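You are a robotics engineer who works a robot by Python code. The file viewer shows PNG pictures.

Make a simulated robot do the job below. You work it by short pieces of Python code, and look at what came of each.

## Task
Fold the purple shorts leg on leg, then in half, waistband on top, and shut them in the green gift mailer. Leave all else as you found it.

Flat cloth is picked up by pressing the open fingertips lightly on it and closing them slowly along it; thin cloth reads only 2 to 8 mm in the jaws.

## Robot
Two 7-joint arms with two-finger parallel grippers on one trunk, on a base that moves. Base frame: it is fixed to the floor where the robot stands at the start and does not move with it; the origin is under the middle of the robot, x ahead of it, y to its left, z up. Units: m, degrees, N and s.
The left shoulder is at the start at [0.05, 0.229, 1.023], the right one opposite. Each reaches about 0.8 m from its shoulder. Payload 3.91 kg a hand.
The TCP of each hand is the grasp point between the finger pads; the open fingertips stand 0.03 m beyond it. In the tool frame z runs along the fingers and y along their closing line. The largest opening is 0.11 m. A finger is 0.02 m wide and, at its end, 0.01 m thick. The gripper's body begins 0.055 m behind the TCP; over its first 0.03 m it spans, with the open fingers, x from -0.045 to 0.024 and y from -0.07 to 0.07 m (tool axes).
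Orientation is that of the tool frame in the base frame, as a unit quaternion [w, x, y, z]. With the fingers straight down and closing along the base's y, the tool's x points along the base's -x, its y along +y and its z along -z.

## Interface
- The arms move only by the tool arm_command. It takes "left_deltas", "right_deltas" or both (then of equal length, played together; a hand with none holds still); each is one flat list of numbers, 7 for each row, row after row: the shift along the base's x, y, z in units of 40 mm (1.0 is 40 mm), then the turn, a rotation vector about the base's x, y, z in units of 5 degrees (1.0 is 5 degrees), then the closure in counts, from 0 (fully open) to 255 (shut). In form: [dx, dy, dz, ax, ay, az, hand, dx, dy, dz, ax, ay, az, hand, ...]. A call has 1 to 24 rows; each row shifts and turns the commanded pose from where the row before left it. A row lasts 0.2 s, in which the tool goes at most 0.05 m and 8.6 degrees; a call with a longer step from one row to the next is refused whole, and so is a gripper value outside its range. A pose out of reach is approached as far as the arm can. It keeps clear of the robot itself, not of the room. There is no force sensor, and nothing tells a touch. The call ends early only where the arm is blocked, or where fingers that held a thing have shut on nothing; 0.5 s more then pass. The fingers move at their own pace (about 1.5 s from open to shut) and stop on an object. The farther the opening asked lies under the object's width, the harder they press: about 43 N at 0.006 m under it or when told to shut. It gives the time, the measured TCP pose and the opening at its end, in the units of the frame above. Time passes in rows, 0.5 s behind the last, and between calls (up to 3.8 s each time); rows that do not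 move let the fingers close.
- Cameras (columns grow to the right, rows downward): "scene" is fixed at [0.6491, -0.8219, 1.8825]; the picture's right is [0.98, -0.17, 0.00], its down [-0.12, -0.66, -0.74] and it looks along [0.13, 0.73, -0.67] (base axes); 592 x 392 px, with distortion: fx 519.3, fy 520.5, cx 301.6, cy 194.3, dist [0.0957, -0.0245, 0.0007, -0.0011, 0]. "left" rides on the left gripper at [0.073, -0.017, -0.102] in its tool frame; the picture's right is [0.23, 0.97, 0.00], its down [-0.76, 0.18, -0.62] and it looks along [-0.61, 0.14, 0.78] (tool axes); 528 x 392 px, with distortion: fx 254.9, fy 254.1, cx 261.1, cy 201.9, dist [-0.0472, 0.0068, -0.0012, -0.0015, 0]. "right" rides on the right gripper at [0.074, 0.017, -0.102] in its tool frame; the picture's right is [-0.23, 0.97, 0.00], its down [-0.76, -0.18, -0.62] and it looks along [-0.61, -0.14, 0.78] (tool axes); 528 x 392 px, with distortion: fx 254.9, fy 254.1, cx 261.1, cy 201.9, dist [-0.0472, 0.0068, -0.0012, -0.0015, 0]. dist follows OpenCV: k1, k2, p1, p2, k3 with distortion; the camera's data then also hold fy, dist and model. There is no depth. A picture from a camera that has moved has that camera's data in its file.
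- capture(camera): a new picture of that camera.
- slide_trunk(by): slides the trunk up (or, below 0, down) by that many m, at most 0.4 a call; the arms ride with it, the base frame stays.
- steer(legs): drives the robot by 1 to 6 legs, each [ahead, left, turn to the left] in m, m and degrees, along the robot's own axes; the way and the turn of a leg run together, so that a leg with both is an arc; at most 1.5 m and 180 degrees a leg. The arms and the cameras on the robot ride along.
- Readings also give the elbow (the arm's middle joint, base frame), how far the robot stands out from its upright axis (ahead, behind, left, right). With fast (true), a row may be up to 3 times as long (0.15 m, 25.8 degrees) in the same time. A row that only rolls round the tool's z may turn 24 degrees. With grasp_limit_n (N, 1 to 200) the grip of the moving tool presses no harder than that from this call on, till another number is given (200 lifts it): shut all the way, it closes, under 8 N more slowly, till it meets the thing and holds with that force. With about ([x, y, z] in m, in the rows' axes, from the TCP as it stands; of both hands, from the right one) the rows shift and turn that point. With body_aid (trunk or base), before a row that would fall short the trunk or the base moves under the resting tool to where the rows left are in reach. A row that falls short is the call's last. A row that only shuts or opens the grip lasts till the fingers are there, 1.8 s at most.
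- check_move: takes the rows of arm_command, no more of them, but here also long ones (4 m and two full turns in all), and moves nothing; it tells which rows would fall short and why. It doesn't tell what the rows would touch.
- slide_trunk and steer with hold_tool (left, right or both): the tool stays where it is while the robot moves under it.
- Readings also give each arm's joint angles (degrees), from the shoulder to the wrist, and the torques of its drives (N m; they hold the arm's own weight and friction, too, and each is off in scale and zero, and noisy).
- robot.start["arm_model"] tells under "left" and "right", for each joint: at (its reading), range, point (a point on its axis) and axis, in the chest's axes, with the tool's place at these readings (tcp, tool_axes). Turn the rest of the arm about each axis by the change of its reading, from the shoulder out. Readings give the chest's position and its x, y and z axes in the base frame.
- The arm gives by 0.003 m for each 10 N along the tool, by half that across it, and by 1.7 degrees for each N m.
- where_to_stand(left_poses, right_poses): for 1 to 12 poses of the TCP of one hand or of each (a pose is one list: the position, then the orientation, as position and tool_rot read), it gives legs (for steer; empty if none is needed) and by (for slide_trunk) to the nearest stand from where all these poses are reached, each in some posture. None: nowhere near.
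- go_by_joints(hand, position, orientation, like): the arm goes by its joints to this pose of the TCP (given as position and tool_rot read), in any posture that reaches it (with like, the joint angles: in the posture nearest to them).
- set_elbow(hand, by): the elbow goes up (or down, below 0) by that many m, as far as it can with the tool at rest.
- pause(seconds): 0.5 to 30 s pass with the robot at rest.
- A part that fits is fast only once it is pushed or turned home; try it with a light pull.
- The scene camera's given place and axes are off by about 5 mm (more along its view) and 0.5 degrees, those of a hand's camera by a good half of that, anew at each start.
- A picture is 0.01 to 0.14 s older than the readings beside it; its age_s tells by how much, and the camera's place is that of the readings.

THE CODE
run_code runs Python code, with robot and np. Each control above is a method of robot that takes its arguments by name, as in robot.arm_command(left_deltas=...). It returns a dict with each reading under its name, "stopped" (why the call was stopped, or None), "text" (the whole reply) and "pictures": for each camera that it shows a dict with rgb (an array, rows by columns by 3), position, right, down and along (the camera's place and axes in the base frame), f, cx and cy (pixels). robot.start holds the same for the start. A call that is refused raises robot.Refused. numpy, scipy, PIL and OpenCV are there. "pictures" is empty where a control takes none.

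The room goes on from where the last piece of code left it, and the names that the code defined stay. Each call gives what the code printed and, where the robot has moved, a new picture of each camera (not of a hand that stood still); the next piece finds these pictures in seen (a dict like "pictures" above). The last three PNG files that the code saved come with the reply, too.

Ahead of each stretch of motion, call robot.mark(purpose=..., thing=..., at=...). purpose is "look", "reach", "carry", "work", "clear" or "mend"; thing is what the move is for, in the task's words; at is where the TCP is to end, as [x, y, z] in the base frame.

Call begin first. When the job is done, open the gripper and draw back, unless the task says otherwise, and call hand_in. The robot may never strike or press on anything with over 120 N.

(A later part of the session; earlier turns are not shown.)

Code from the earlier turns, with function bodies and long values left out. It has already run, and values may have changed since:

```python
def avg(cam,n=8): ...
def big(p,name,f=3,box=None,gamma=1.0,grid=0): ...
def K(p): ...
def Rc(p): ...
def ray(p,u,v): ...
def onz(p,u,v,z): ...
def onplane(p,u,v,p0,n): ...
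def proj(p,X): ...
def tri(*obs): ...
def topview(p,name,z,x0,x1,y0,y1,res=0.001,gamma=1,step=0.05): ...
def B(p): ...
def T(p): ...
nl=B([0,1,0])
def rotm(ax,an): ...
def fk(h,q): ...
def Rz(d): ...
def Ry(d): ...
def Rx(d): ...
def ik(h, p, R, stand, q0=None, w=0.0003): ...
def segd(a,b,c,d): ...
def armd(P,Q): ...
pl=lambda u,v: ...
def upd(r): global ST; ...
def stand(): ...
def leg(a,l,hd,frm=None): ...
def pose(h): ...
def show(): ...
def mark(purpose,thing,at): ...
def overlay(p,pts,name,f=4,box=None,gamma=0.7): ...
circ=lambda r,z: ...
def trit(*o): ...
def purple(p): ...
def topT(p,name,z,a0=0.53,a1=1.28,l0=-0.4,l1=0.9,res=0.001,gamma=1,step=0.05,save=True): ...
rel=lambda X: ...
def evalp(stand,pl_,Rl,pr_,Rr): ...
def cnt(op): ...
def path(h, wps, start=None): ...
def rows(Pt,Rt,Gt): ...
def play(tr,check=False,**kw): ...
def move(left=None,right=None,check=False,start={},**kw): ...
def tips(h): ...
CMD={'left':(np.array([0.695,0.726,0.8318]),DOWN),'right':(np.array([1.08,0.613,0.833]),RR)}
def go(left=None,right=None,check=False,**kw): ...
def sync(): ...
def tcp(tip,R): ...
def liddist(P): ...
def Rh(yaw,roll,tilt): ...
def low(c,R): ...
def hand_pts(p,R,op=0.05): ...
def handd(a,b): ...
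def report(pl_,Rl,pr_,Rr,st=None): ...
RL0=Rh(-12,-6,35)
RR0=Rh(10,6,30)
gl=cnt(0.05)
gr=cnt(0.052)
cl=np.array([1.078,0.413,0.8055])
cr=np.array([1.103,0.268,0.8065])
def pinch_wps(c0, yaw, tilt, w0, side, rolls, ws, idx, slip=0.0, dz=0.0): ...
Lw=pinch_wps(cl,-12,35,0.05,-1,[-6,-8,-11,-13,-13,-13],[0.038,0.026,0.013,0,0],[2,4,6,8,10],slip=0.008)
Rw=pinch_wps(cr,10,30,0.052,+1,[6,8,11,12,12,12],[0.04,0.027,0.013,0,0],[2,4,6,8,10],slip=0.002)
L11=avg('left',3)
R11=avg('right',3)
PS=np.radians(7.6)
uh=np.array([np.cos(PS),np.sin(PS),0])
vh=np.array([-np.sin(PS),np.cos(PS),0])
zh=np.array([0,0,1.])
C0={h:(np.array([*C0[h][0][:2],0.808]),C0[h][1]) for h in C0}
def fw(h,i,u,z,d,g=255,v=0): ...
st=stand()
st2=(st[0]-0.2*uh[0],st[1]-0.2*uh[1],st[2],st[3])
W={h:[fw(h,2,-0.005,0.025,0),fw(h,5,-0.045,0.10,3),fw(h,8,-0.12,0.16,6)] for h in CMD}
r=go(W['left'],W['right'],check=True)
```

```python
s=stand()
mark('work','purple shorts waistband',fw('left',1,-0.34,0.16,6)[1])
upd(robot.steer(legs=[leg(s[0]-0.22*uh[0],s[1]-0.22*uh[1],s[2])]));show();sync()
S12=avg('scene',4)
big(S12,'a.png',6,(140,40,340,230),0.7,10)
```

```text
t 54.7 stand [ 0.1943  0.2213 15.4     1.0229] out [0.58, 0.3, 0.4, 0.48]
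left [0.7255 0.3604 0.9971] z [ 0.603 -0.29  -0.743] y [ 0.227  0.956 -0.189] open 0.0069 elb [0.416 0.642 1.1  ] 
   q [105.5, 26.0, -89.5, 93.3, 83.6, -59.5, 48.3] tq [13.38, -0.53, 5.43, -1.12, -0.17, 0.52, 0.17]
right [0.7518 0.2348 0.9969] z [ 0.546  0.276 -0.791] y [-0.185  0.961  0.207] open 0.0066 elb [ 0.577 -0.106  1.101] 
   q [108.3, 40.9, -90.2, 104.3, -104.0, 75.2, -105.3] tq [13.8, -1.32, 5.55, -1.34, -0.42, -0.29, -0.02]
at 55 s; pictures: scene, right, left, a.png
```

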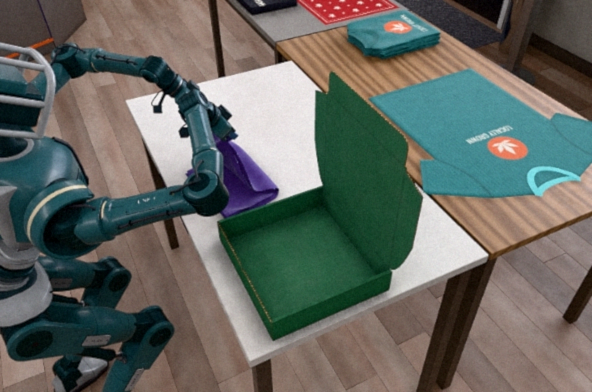

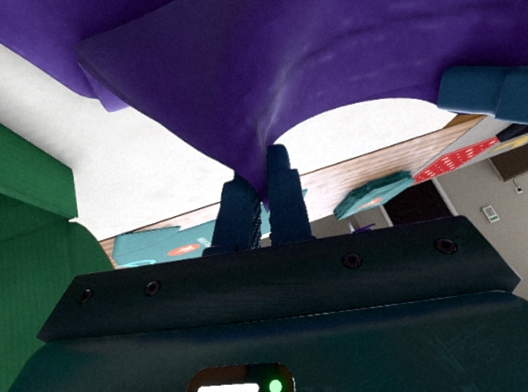

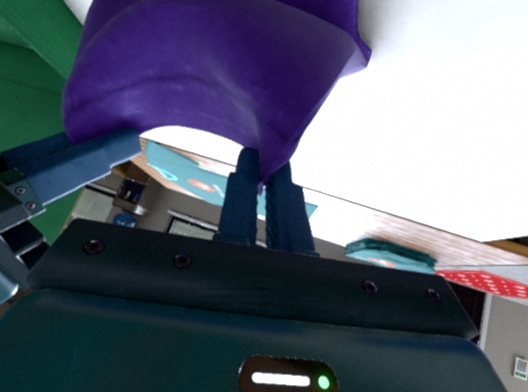

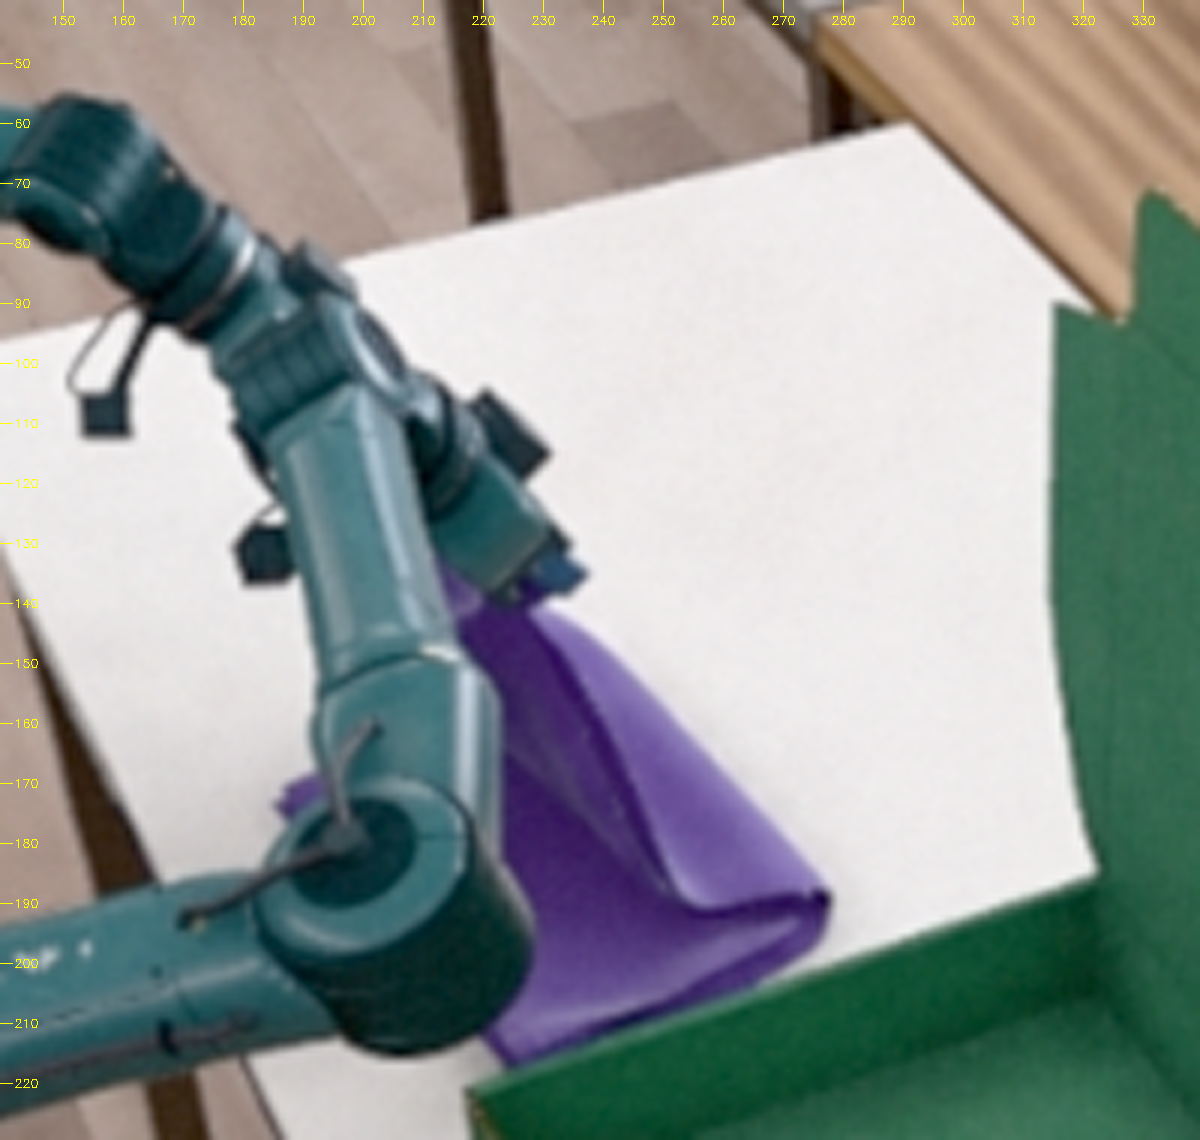

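```python
print('fold R',T(onz(S12,277,191,0.82)),'fold L',T(onz(S12,235,142,0.83)),'hem in',T(onz(S12,185.5,173.5,0.805)),'hem',T(onz(S12,224,216,0.805)))
for u,z,d in[(-0.41,0.03,18),(-0.41,0.04,25),(-0.41,0.045,32),(-0.42,0.045,32),(-0.41,0.055,40)]:
    a=fw('left',1,u,z,d);b=fw('right',1,u,z,d);print(u,z,d,[hand_pts(x[1],x[2])[:,2].min().round(3) for x in(a,b)],end=' ');report(a[1],a[2],b[1],b[2])
W={h:[fw(h,4,-0.385,0.115,18),fw(h,9,-0.415,0.045,32)] for h in CMD}
r=go(W['left'],W['right'],check=True)
```

```text
fold R [0.8485 0.1123 0.82  ] fold L [0.8216 0.3897 0.83  ] hem in [0.6291 0.3358 0.805 ] hem [0.6703 0.0984 0.805 ]
-0.41 0.03 18 [np.float64(0.837), np.float64(0.843)] [ 84.  35. -92. 121.  37. -59.  74.] 0.0001 [  91.   46.  -99.  131. -144.   76.  -79.] 0.0001 arm 0.128 hand 0.028 lid 0.325 [ 0.58 -0.13  1.02] [0.39 0.68 0.99]
-0.41 0.04 25 [np.float64(0.833), np.float64(0.837)] [ 81.  35. -91. 124.  26. -60.  75.] 0.0001 [  90.   46. -100.  134. -154.   80.  -77.] 0.0001 arm 0.128 hand 0.028 lid 0.326 [ 0.58 -0.13  1.02] [0.39 0.68 0.98]
-0.41 0.045 32 [np.float64(0.825), np.float64(0.826)] [ 76.  36. -90. 126.  15. -62.  77.] 0.0001 [ 105.   40. -120.  136. -161.   79.  -61.] 0.0004 arm 0.128 hand 0.028 lid 0.328 [ 0.59 -0.1   1.08] [0.38 0.68 0.96]
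-0.42 0.045 32 [np.float64(0.825), np.float64(0.826)] [ 76.  36. -91. 128.  14. -63.  78.] 0.0001 [ 106.   40. -121.  137. -161.   80.  -59.] 0.0004 arm 0.128 hand 0.028 lid 0.336 [ 0.59 -0.1   1.08] [0.38 0.68 0.96]
-0.41 0.055 40 [np.float64(0.817), np.float64(0.818)] [ 73.  36. -90. 128.   3. -62.  78.] 0.0001 [ 126.   19. -144.  137. -161.   79.  -32.] 0.0045 arm 0.127 hand 0.028 lid 0.329 [ 0.57 -0.01  1.18] [0.38 0.68 0.94]
left_deltas max step 0.01778549915872243 2.9787732784342333
right_deltas max step 0.01756941266748541 3.024323261517716
every row is in reach
at 55 s; pictures: scene
```

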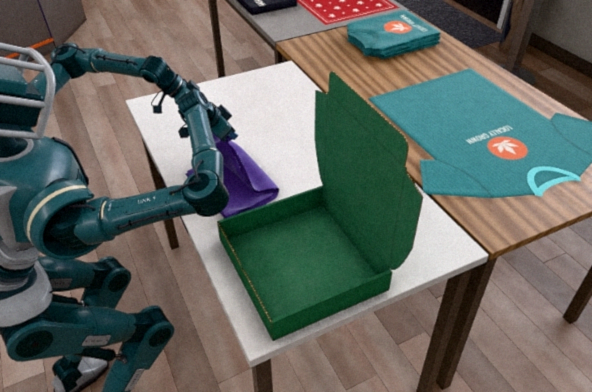

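```python
W={h:[fw(h,4,-0.345,0.125,22),fw(h,8,-0.37,0.07,34)] for h in CMD}
r=go(W['left'],W['right'],check=True)
if 'every row is in reach' in r['text']:
    mark('work','purple shorts waistband',fw('left',1,-0.42,0.04,34)[1])
    go(W['left'],W['right']);show()
    S13=avg('scene',4)
    big(S13,'a.png',7,(150,90,320,230),0.6,10)
```

```text
left_deltas max step 0.019247370176483515 3.9787218761505794
right_deltas max step 0.019376188845111508 4.0238534273829965
every row is in reach
left at [0.6852 0.3559 0.8992] err mm [-0.2 -0.4  0.2] deg [-0.1  0.1  0.2] open 0.0069 tq [11.76, -0.36, 5.28, 0.89, -0.54, 0.12, 0.13]
right at [0.7121 0.2304 0.9003] err mm [ 0.5 -0.2  0.6] deg [0. 0. 0.] open 0.0066 tq [12.49, -0.01, 5.03, 0.23, -0.72, 0.09, -0.09]
t 58.0 stand [ 0.1937  0.2211 15.4     1.023 ] out [0.54, 0.3, 0.45, 0.5]
left [0.6852 0.3559 0.8992] z [ 0.884 -0.249 -0.395] y [ 0.269  0.963 -0.005] open 0.0069 elb [0.397 0.677 1.009] 
   q [87.4, 34.0, -96.8, 118.8, 18.4, -54.8, 81.1] tq [11.76, -0.36, 5.28, 0.89, -0.54, 0.12, 0.13]
right [0.7121 0.2304 0.9003] z [ 0.847  0.316 -0.427] y [-0.278  0.949  0.15 ] open 0.0066 elb [ 0.579 -0.125  1.033] 
   q [93.5, 45.1, -102.8, 128.9, -160.7, 75.9, -76.4] tq [12.49, -0.01, 5.03, 0.23, -0.72, 0.09, -0.09]
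at 58 s; pictures: scene, right, left, a.png
```

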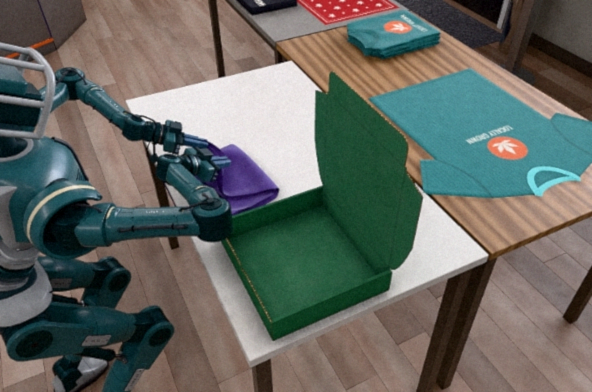

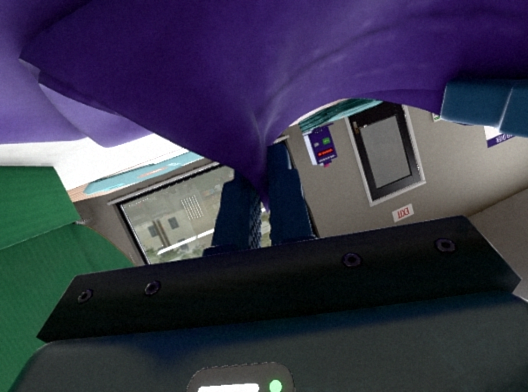

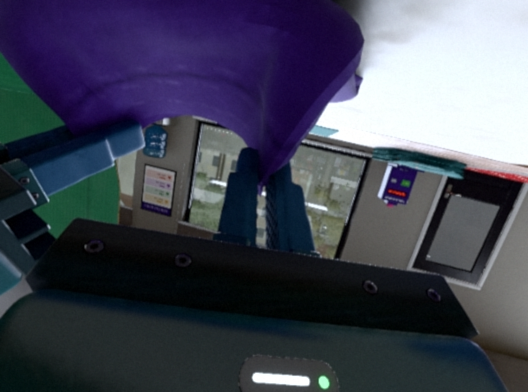

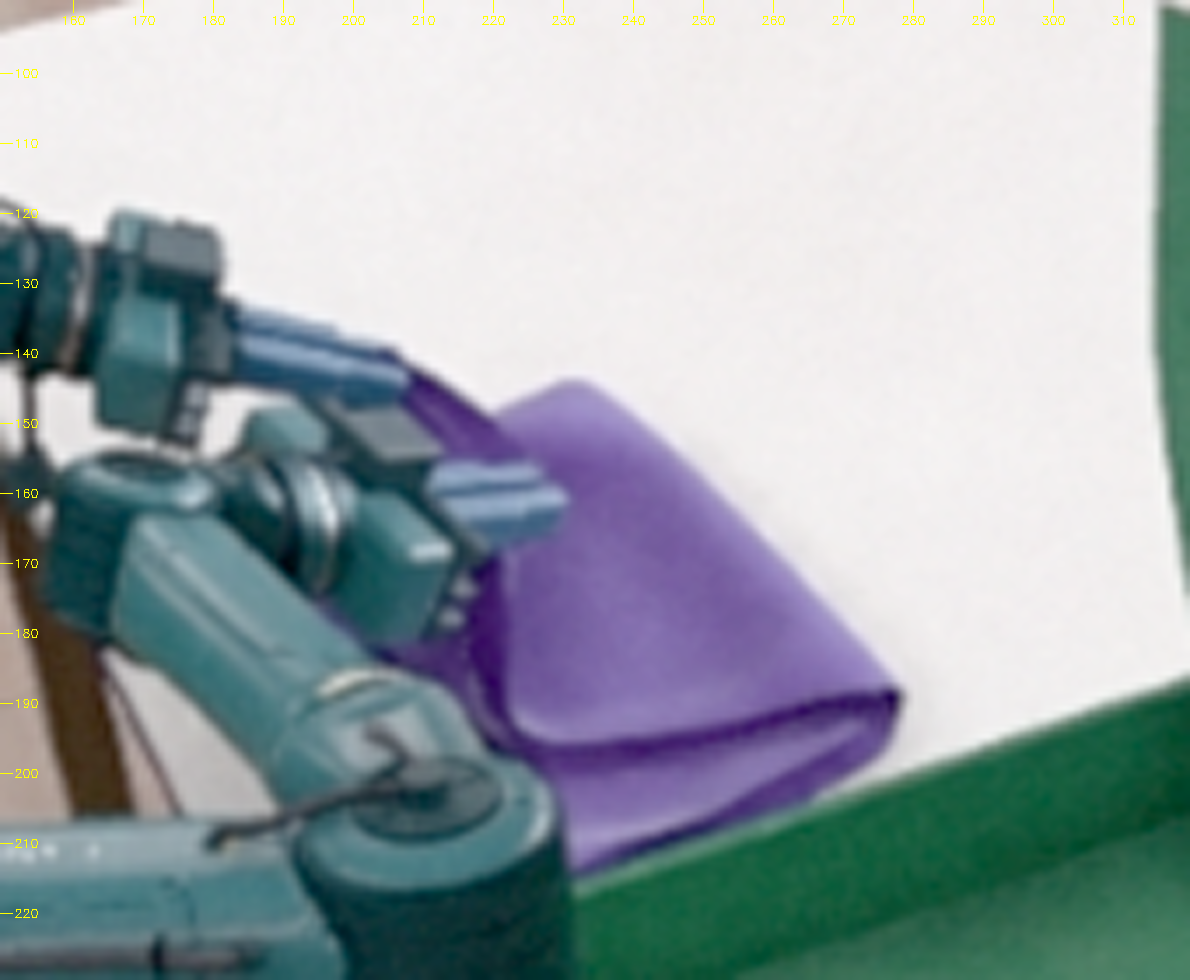

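```python
W={h:[fw(h,4,-0.31,0.155,34),fw(h,8,-0.19,0.165,32),fw(h,11,-0.155,0.11,32),fw(h,13,-0.17,0.085,32),fw(h,18,-0.28,0.07,34)] for h in CMD}
for k in(1,2,4): report(W['left'][k][1],W['left'][k][2],W['right'][k][1],W['right'][k][2])
r=go(W['left'],W['right'],check=True)
if 'every row is in reach' in r['text']:
    mark('mend','purple shorts waistband',W['left'][-1][1])
    go(W['left'],W['right']);show()
    S13=avg('scene',4)
    big(S13,'a.png',7,(150,90,320,230),0.6,10)
```

```text
[ 95.  16. -89.  70.  58. -37.  41.] 0.0001 [ 101.   35.  -95.   87. -135.   53. -105.] 0.0001 arm 0.128 hand 0.028 lid 0.192 [ 0.6  -0.07  1.07] [0.45 0.6  1.05]
[ 90.  11. -91.  58.  60. -29.  35.] 0.0002 [  96.   31.  -99.   78. -139.   45. -103.] 0.0001 arm 0.128 hand 0.028 lid 0.184 [ 0.61 -0.05  1.05] [0.47 0.57 1.02]
[ 89.  27. -98.  98.  25. -41.  75.] 0.0 [  94.   42. -102.  111. -158.   62.  -82.] 0.0 arm 0.128 hand 0.028 lid 0.233 [ 0.59 -0.11  1.03] [0.42 0.65 1.02]
left_deltas max step 0.035267256597853805 0.5000000000000083
right_deltas max step 0.035275850898712525 0.5000000000000174
every row is in reach
left at [0.7749 0.3681 0.8985] err mm [ 0.2 -0.  -0.5] deg [0.1 0.2 0.1] open 0.0069 tq [13.14, -0.77, 5.98, 0.6, -0.51, 0.33, 0.22]
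right at [0.8013 0.2422 0.8999] err mm [ 0.5 -0.3  0.2] deg [ 0.  -0.1  0.3] open 0.0066 tq [13.96, -0.93, 5.78, 0.02, -0.68, -0.07, -0.03]
t 62.7 stand [ 0.1937  0.2211 15.4     1.0226] out [0.64, 0.3, 0.41, 0.48]
left [0.7749 0.3681 0.8985] z [ 0.883 -0.248 -0.397] y [ 0.269  0.963 -0.003] open 0.0069 elb [0.42  0.65  0.999] 
   q [85.5, 27.4, -93.1, 97.6, 25.5, -42.6, 70.1] tq [13.14, -0.77, 5.98, 0.6, -0.51, 0.33, 0.22]
right [0.8013 0.2422 0.8999] z [ 0.846  0.32  -0.426] y [-0.283  0.947  0.149] open 0.0066 elb [ 0.585 -0.111  1.025] 
   q [91.2, 42.4, -99.2, 110.1, -157.6, 61.7, -84.8] tq [13.96, -0.93, 5.78, 0.02, -0.68, -0.07, -0.03]
at 63 s; pictures: scene, right, left, a.png
```

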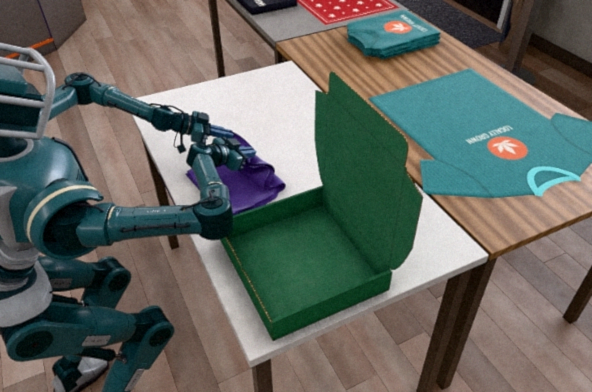

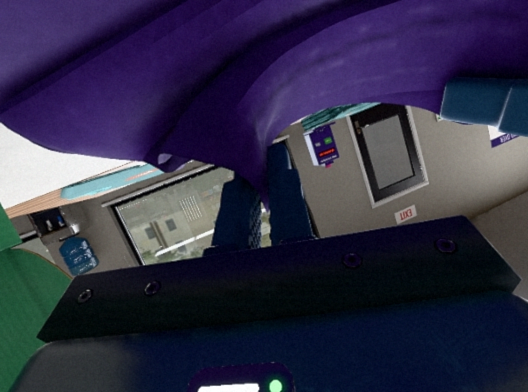

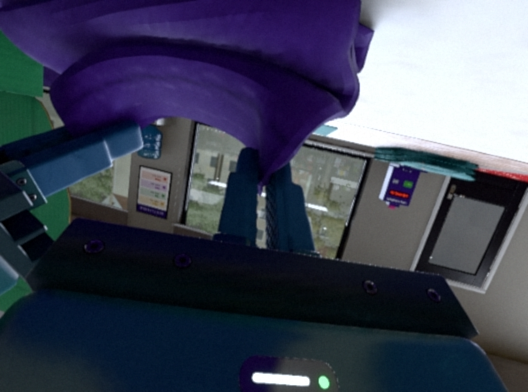

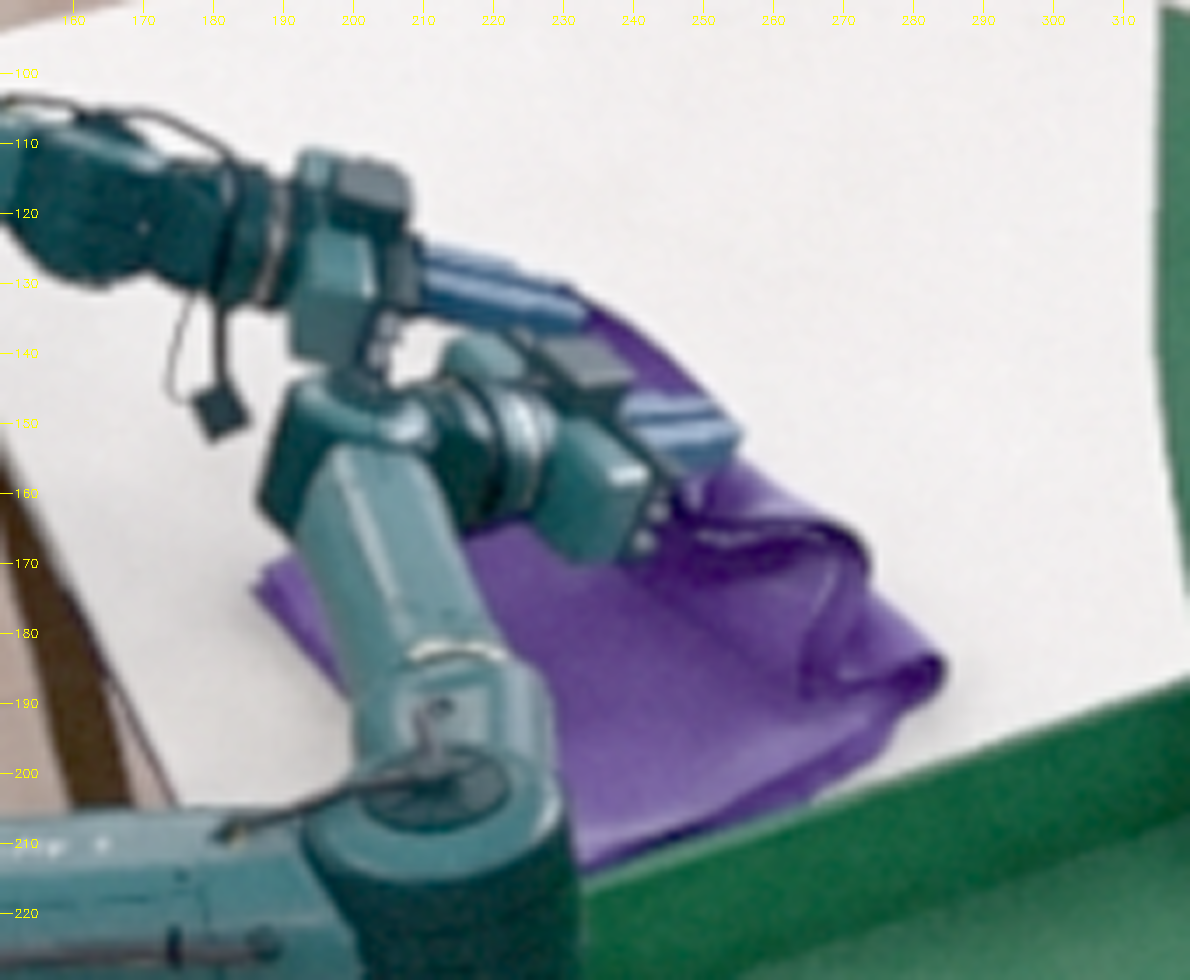

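```python
UV=lambda X:(round(float((X-C0['right'][0])@uh),3),round(float((X-C0['right'][0])@vh),3))
print('fold now',UV(T(onz(S13,285,185.5,0.818))),'before',UV(T(onz(S13,278,189,0.828))),'hem',UV(T(onz(S13,185.5,174,0.805))))
W={h:[fw(h,5,-0.36,0.062,34),fw(h,9,-0.41,0.05,34)] for h in CMD}
r=go(W['left'],W['right'],check=True)
if 'every row is in reach' in r['text']:
    mark('work','purple shorts waistband',W['left'][-1][1])
    go(W['left'],W['right']);show()
    S14=avg('scene',4)
    big(S14,'a.png',7,(150,90,320,230),0.6,10)
```

```text
fold now (-0.237, -0.133) before (-0.269, -0.144) hem (-0.461, 0.106)
left_deltas max step 0.017598611319983925 1.0347863016943694e-14
right_deltas max step 0.017598611319983932 1.2066982229002676e-14
every row is in reach
left at [0.6463 0.3509 0.8788] err mm [ 0.5 -0.1 -0.2] deg [0.2 0.2 0.2] open 0.0069 tq [10.46, -0.77, 5.07, 1.79, -0.62, 0.08, 0.15]
right at [0.6724 0.2248 0.8799] err mm [ 0.4 -0.5  0.2] deg [0.1 0.1 0.2] open 0.0066 tq [10.94, -1.12, 4.43, 0.24, -0.72, 0.21, -0.09]
t 65.6 stand [ 0.1937  0.2211 15.4     1.0237] out [0.51, 0.3, 0.45, 0.49]
left [0.6463 0.3509 0.8788] z [ 0.884 -0.247 -0.397] y [ 0.268  0.963 -0.001] open 0.0069 elb [0.384 0.683 0.972] 
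   q [79.0, 36.0, -93.3, 126.2, 12.5, -61.4, 79.6] tq [10.46, -0.77, 5.07, 1.79, -0.62, 0.08, 0.15]
right [0.6724 0.2248 0.8799] z [ 0.846  0.319 -0.428] y [-0.281  0.948  0.151] open 0.0066 elb [ 0.583 -0.108  1.066] 
   q [102.1, 41.3, -117.4, 135.6, -164.1, 80.0, -62.9] tq [10.94, -1.12, 4.43, 0.24, -0.72, 0.21, -0.09]
at 66 s; pictures: scene, right, left, a.png
```

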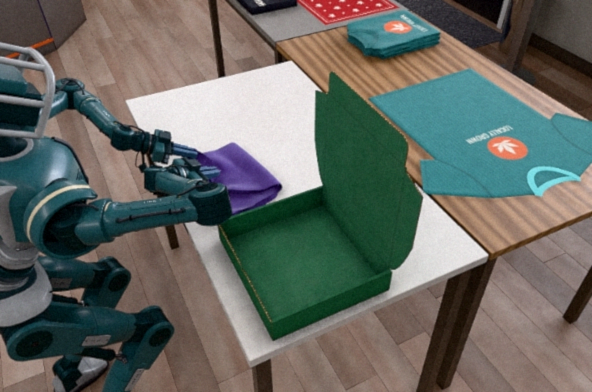

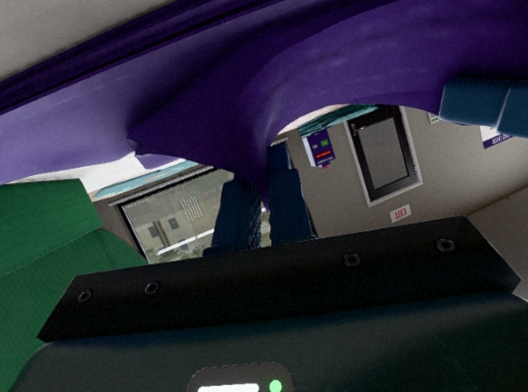

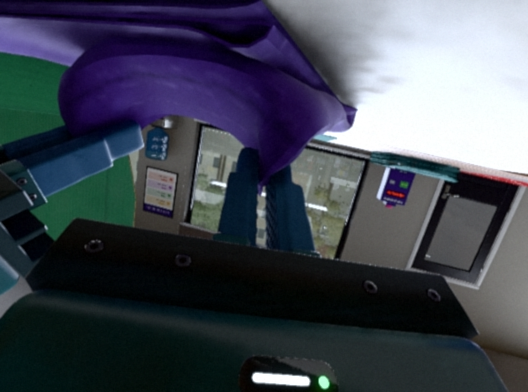

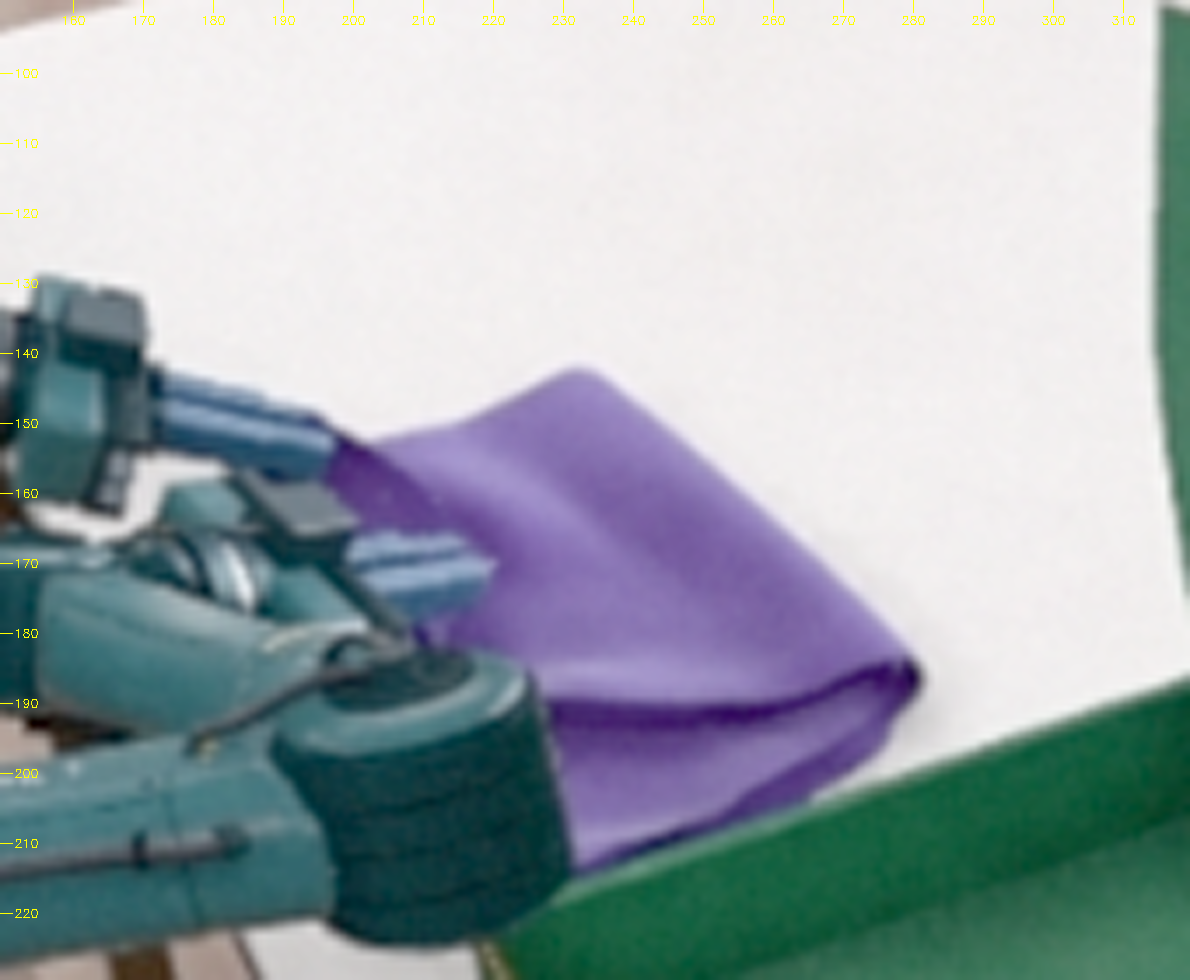

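```python
for l in(0.125,0.135,0.145):
    X=T(onplane(S14,281.5,186.5,B([0,l,0]),nl));print('R',X,UV(X))
for l in(0.395,0.405):
    X=T(onplane(S14,235,142.5,B([0,l,0]),nl));print('L',X,UV(X))
L14=avg('left',3);R14=avg('right',3)
big(L14,'a.png',3,(0,0,528,200),0.5,20);big(R14,'b.png',3,(0,0,528,220),0.5,20)
topT(S14,'c.png',0.82,0.55,1.0,0.0,0.5,0.0005,0.6)
```

```text
R [0.8696 0.125  0.8199] (-0.249, -0.132)
R [0.8741 0.135  0.8102] (-0.244, -0.123)
R [0.8785 0.145  0.8006] (-0.238, -0.114)
L [0.8231 0.395  0.8239] (-0.26, 0.141)
L [0.8263 0.405  0.8161] (-0.255, 0.151)
at 66 s; pictures: a.png, b.png, c.png
```

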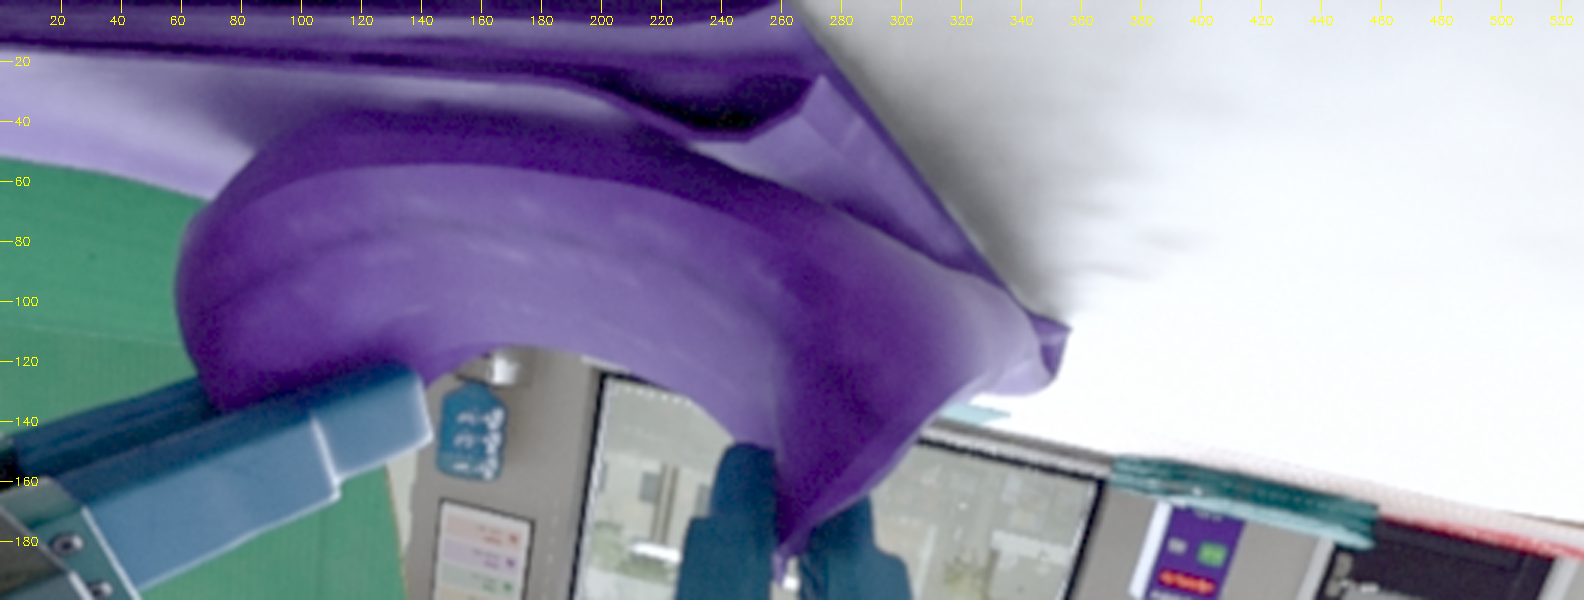

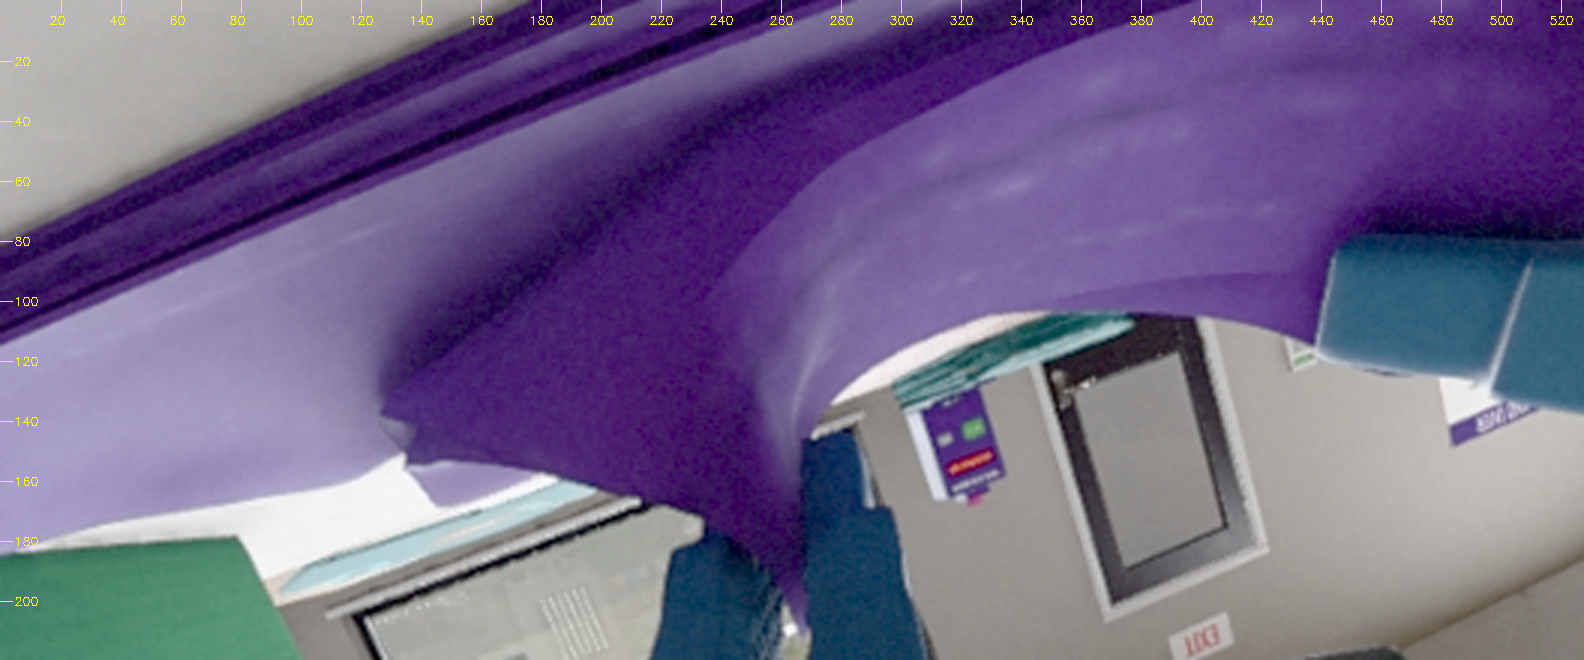

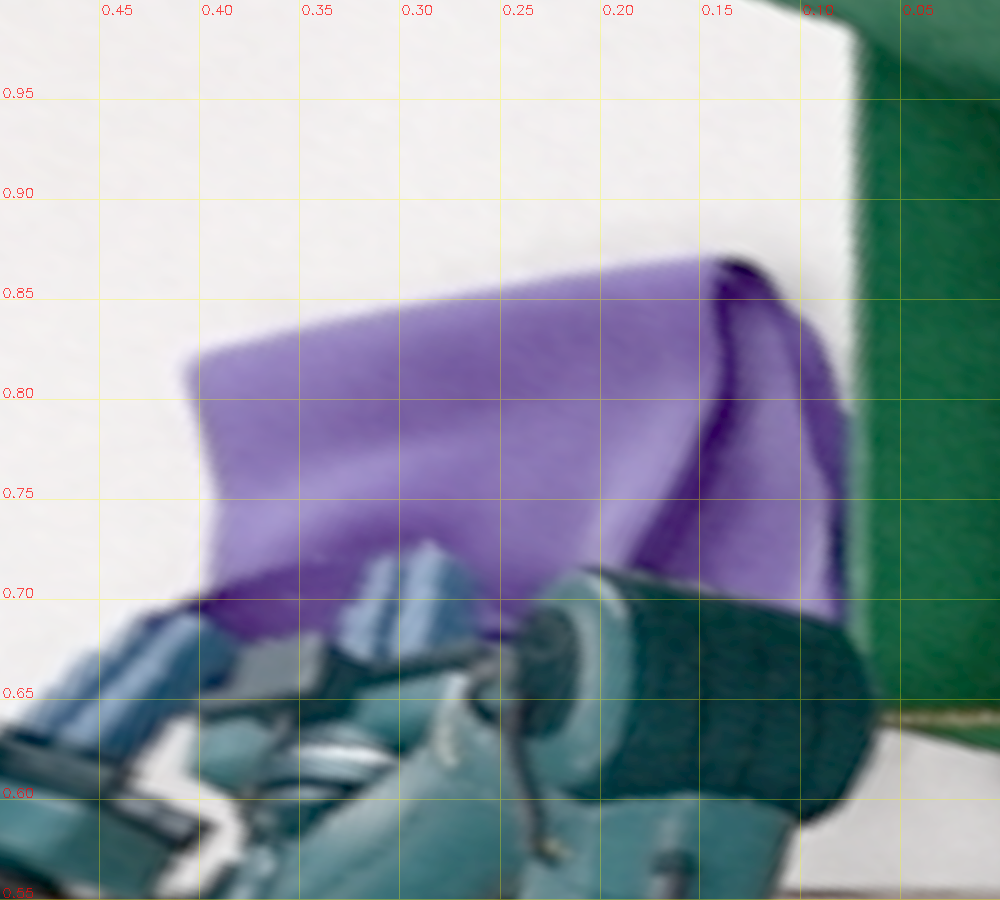

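```python
W={h:[fw(h,4,-0.33,0.15,34),fw(h,7,-0.23,0.19,34),fw(h,10,-0.125,0.155,34),fw(h,12,-0.10,0.115,34),fw(h,14,-0.13,0.10,34),fw(h,18,-0.23,0.09,34),fw(h,23,-0.335,0.06,34)] for h in CMD}
for k in(2,3): report(W['left'][k][1],W['left'][k][2],W['right'][k][1],W['right'][k][2])
r=go(W['left'],W['right'],check=True)
if 'every row is in reach' in r['text']:
    mark('mend','purple shorts waistband',W['left'][-1][1])
    go(W['left'],W['right']);show()
    S15=avg('scene',4)
    big(S15,'a.png',7,(150,90,320,230),0.6,10)
    topT(S15,'c.png',0.82,0.55,1.0,0.0,0.5,0.0005,0.6)
```

```text
[ 87.   3. -72.  44.  62. -34.  14.] 0.0002 [ 105.   26. -108.   68. -129.   38. -106.] 0.0001 arm 0.128 hand 0.028 lid 0.178 [ 0.6  -0.03  1.09] [0.48 0.54 1.01]
[ 83.  -6. -61.  26.  66. -29.  -6.] 0.0004 [ 100.   22. -111.   59. -129.   31. -105.] 0.0001 arm 0.128 hand 0.028 lid 0.172 [ 0.61 -0.01  1.07] [0.49 0.49 1.  ]
left_deltas max step 0.041275779200947896 0.0
right_deltas max step 0.041275779200947785 1.3523992919422302e-15
every row is in reach
left at [0.7207 0.3609 0.8882] err mm [ 0.5 -0.  -0.8] deg [0.1 0.2 0.1] open 0.0069 tq [12.74, -1.11, 5.32, 1.51, -0.44, 0.36, 0.11]
right at [0.7471 0.2347 0.8896] err mm [ 0.8 -0.6 -0.1] deg [ 0.1 -0.   0.2] open 0.0066 tq [12.78, -0.98, 5.31, -0.03, -0.64, 0.05, -0.09]
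t 70.7 stand [ 0.1937  0.2211 15.4     1.0236] out [0.58, 0.3, 0.43, 0.49]
left [0.7207 0.3609 0.8882] z [ 0.883 -0.248 -0.397] y [ 0.269  0.963 -0.003] open 0.0069 elb [0.4   0.666 0.969] 
   q [78.3, 31.8, -87.7, 110.4, 19.5, -51.7, 70.4] tq [12.74, -1.11, 5.32, 1.51, -0.44, 0.36, 0.11]
right [0.7471 0.2347 0.8896] z [ 0.846  0.318 -0.427] y [-0.281  0.948  0.15 ] open 0.0066 elb [ 0.582 -0.115  1.054] 
   q [99.0, 42.9, -110.9, 121.7, -160.8, 67.7, -72.6] tq [12.78, -0.98, 5.31, -0.03, -0.64, 0.05, -0.09]
at 71 s; pictures: scene, right, left, a.png, c.png
```

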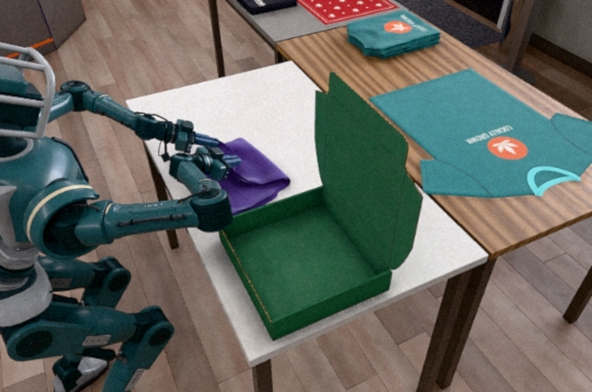

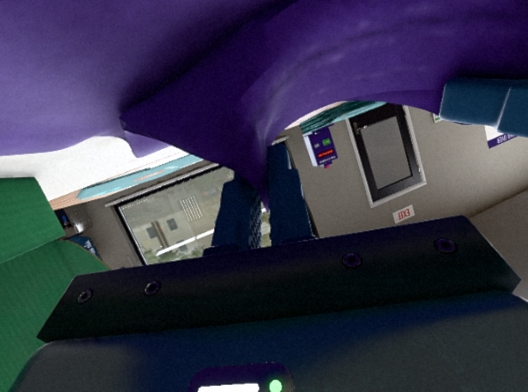

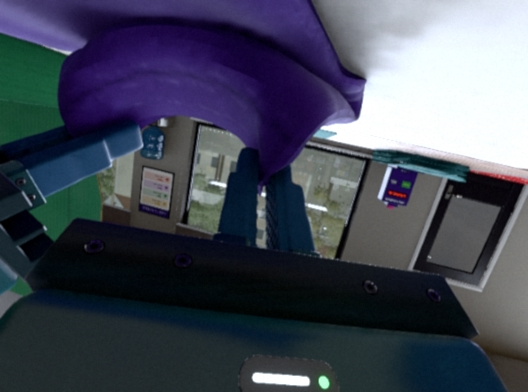

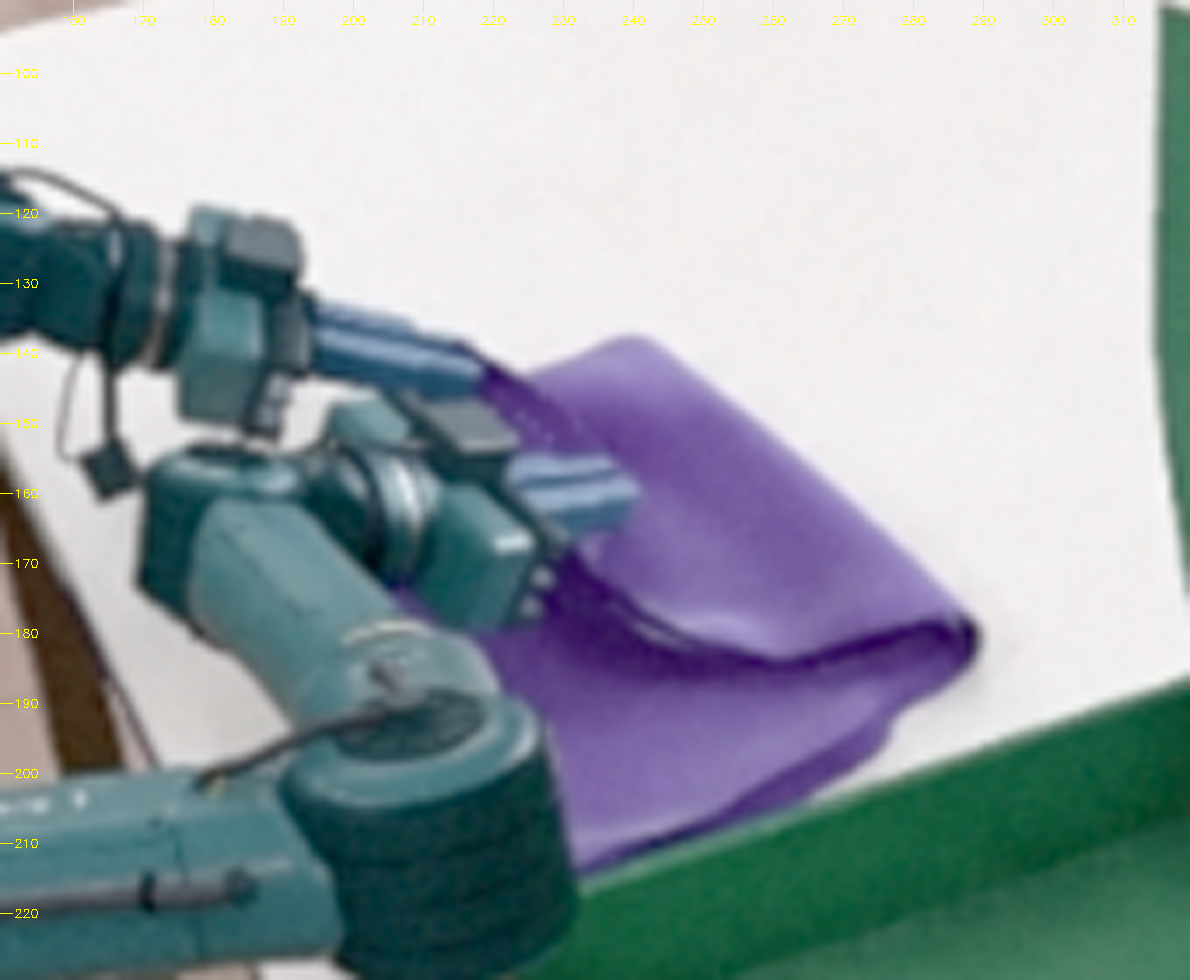

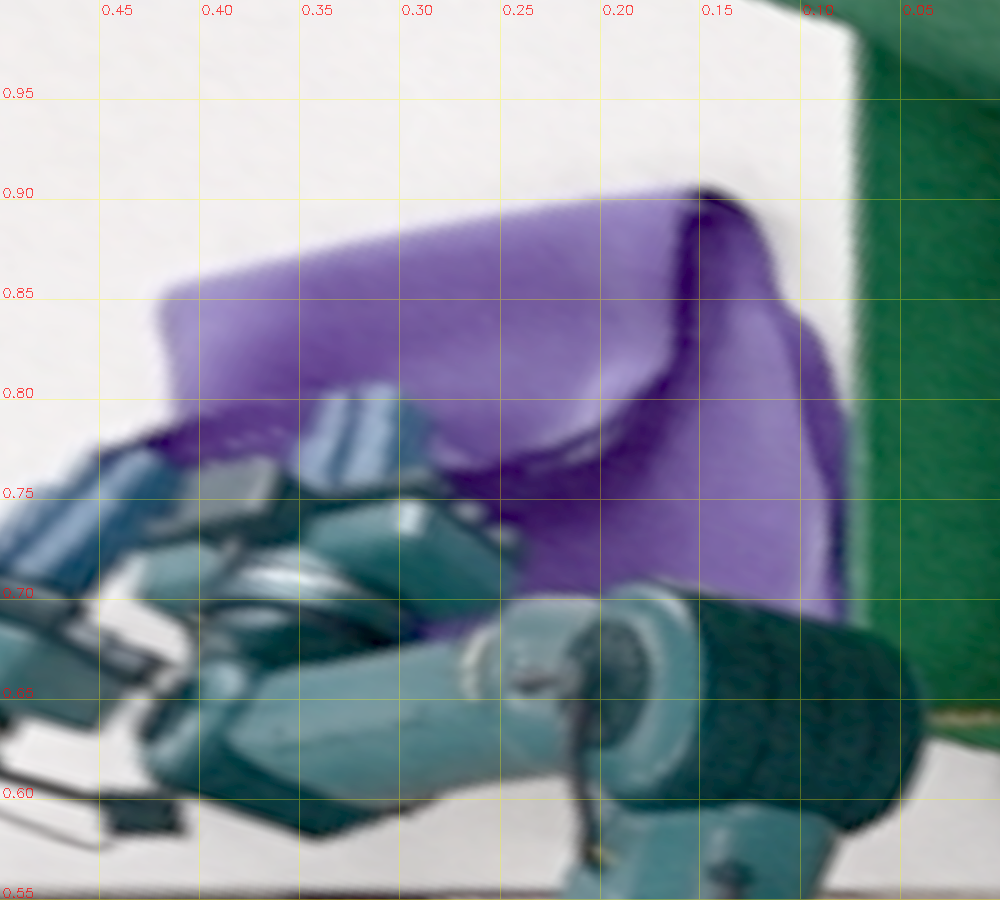

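```python
g=cnt(0.03)
W={h:[fw(h,4,-0.368,0.04,34),fw(h,5,-0.37,0.038,34),fw(h,8,-0.374,0.038,34,g),fw(h,14,-0.45,0.042,30,g)] for h in CMD}
report(W['left'][-1][1],W['left'][-1][2],W['right'][-1][1],W['right'][-1][2])
r=go(W['left'],W['right'],check=True)
if 'every row is in reach' in r['text']:
    mark('work','purple shorts waistband',W['left'][0][1])
    go(W['left'],W['right']);show()
    S16=avg('scene',4)
    big(S16,'a.png',7,(150,90,320,230),0.6,10)
```

```text
[ 74.  37. -89. 133.  15. -68.  77.] 0.0 [  97.   41. -111.  141. -159.   88.  -64.] 0.0037 arm 0.127 hand 0.028 lid 0.359 [ 0.59 -0.1   1.05] [0.38 0.69 0.95]
left_deltas max step 0.019016393980610745 0.6666666666666863
right_deltas max step 0.019003290817042988 0.6666666666666844
every row is in reach
left at [0.6076 0.3459 0.8719] err mm [-0.1  0.  -0.6] deg [ 0.  -0.1  0.3] open 0.03 tq [9.75, -0.62, 4.6, 2.21, -0.56, 0.26, 0.19]
right at [0.6346 0.2197 0.8733] err mm [ 0.7 -0.6  0.1] deg [-0.3 -0.1 -0.1] open 0.0303 tq [11.46, -0.77, 3.32, 0.11, -0.64, 0.32, -0.06]
t 74.0 stand [ 0.1937  0.2211 15.4     1.0228] out [0.47, 0.3, 0.46, 0.46]
left [0.6076 0.3459 0.8719] z [ 0.857 -0.25  -0.45 ] y [ 0.266  0.964 -0.03 ] open 0.03 elb [0.373 0.686 0.949] 
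   q [73.3, 37.2, -88.5, 133.1, 14.7, -68.0, 76.8] tq [9.75, -0.62, 4.6, 2.21, -0.56, 0.26, 0.19]
right [0.6346 0.2197 0.8733] z [ 0.817  0.308 -0.487] y [-0.267  0.951  0.155] open 0.0303 elb [ 0.583 -0.082  1.11 ] 
   q [111.9, 35.3, -126.2, 141.4, -157.8, 81.9, -51.9] tq [11.46, -0.77, 3.32, 0.11, -0.64, 0.32, -0.06]
at 74 s; pictures: scene, right, left, a.png
```

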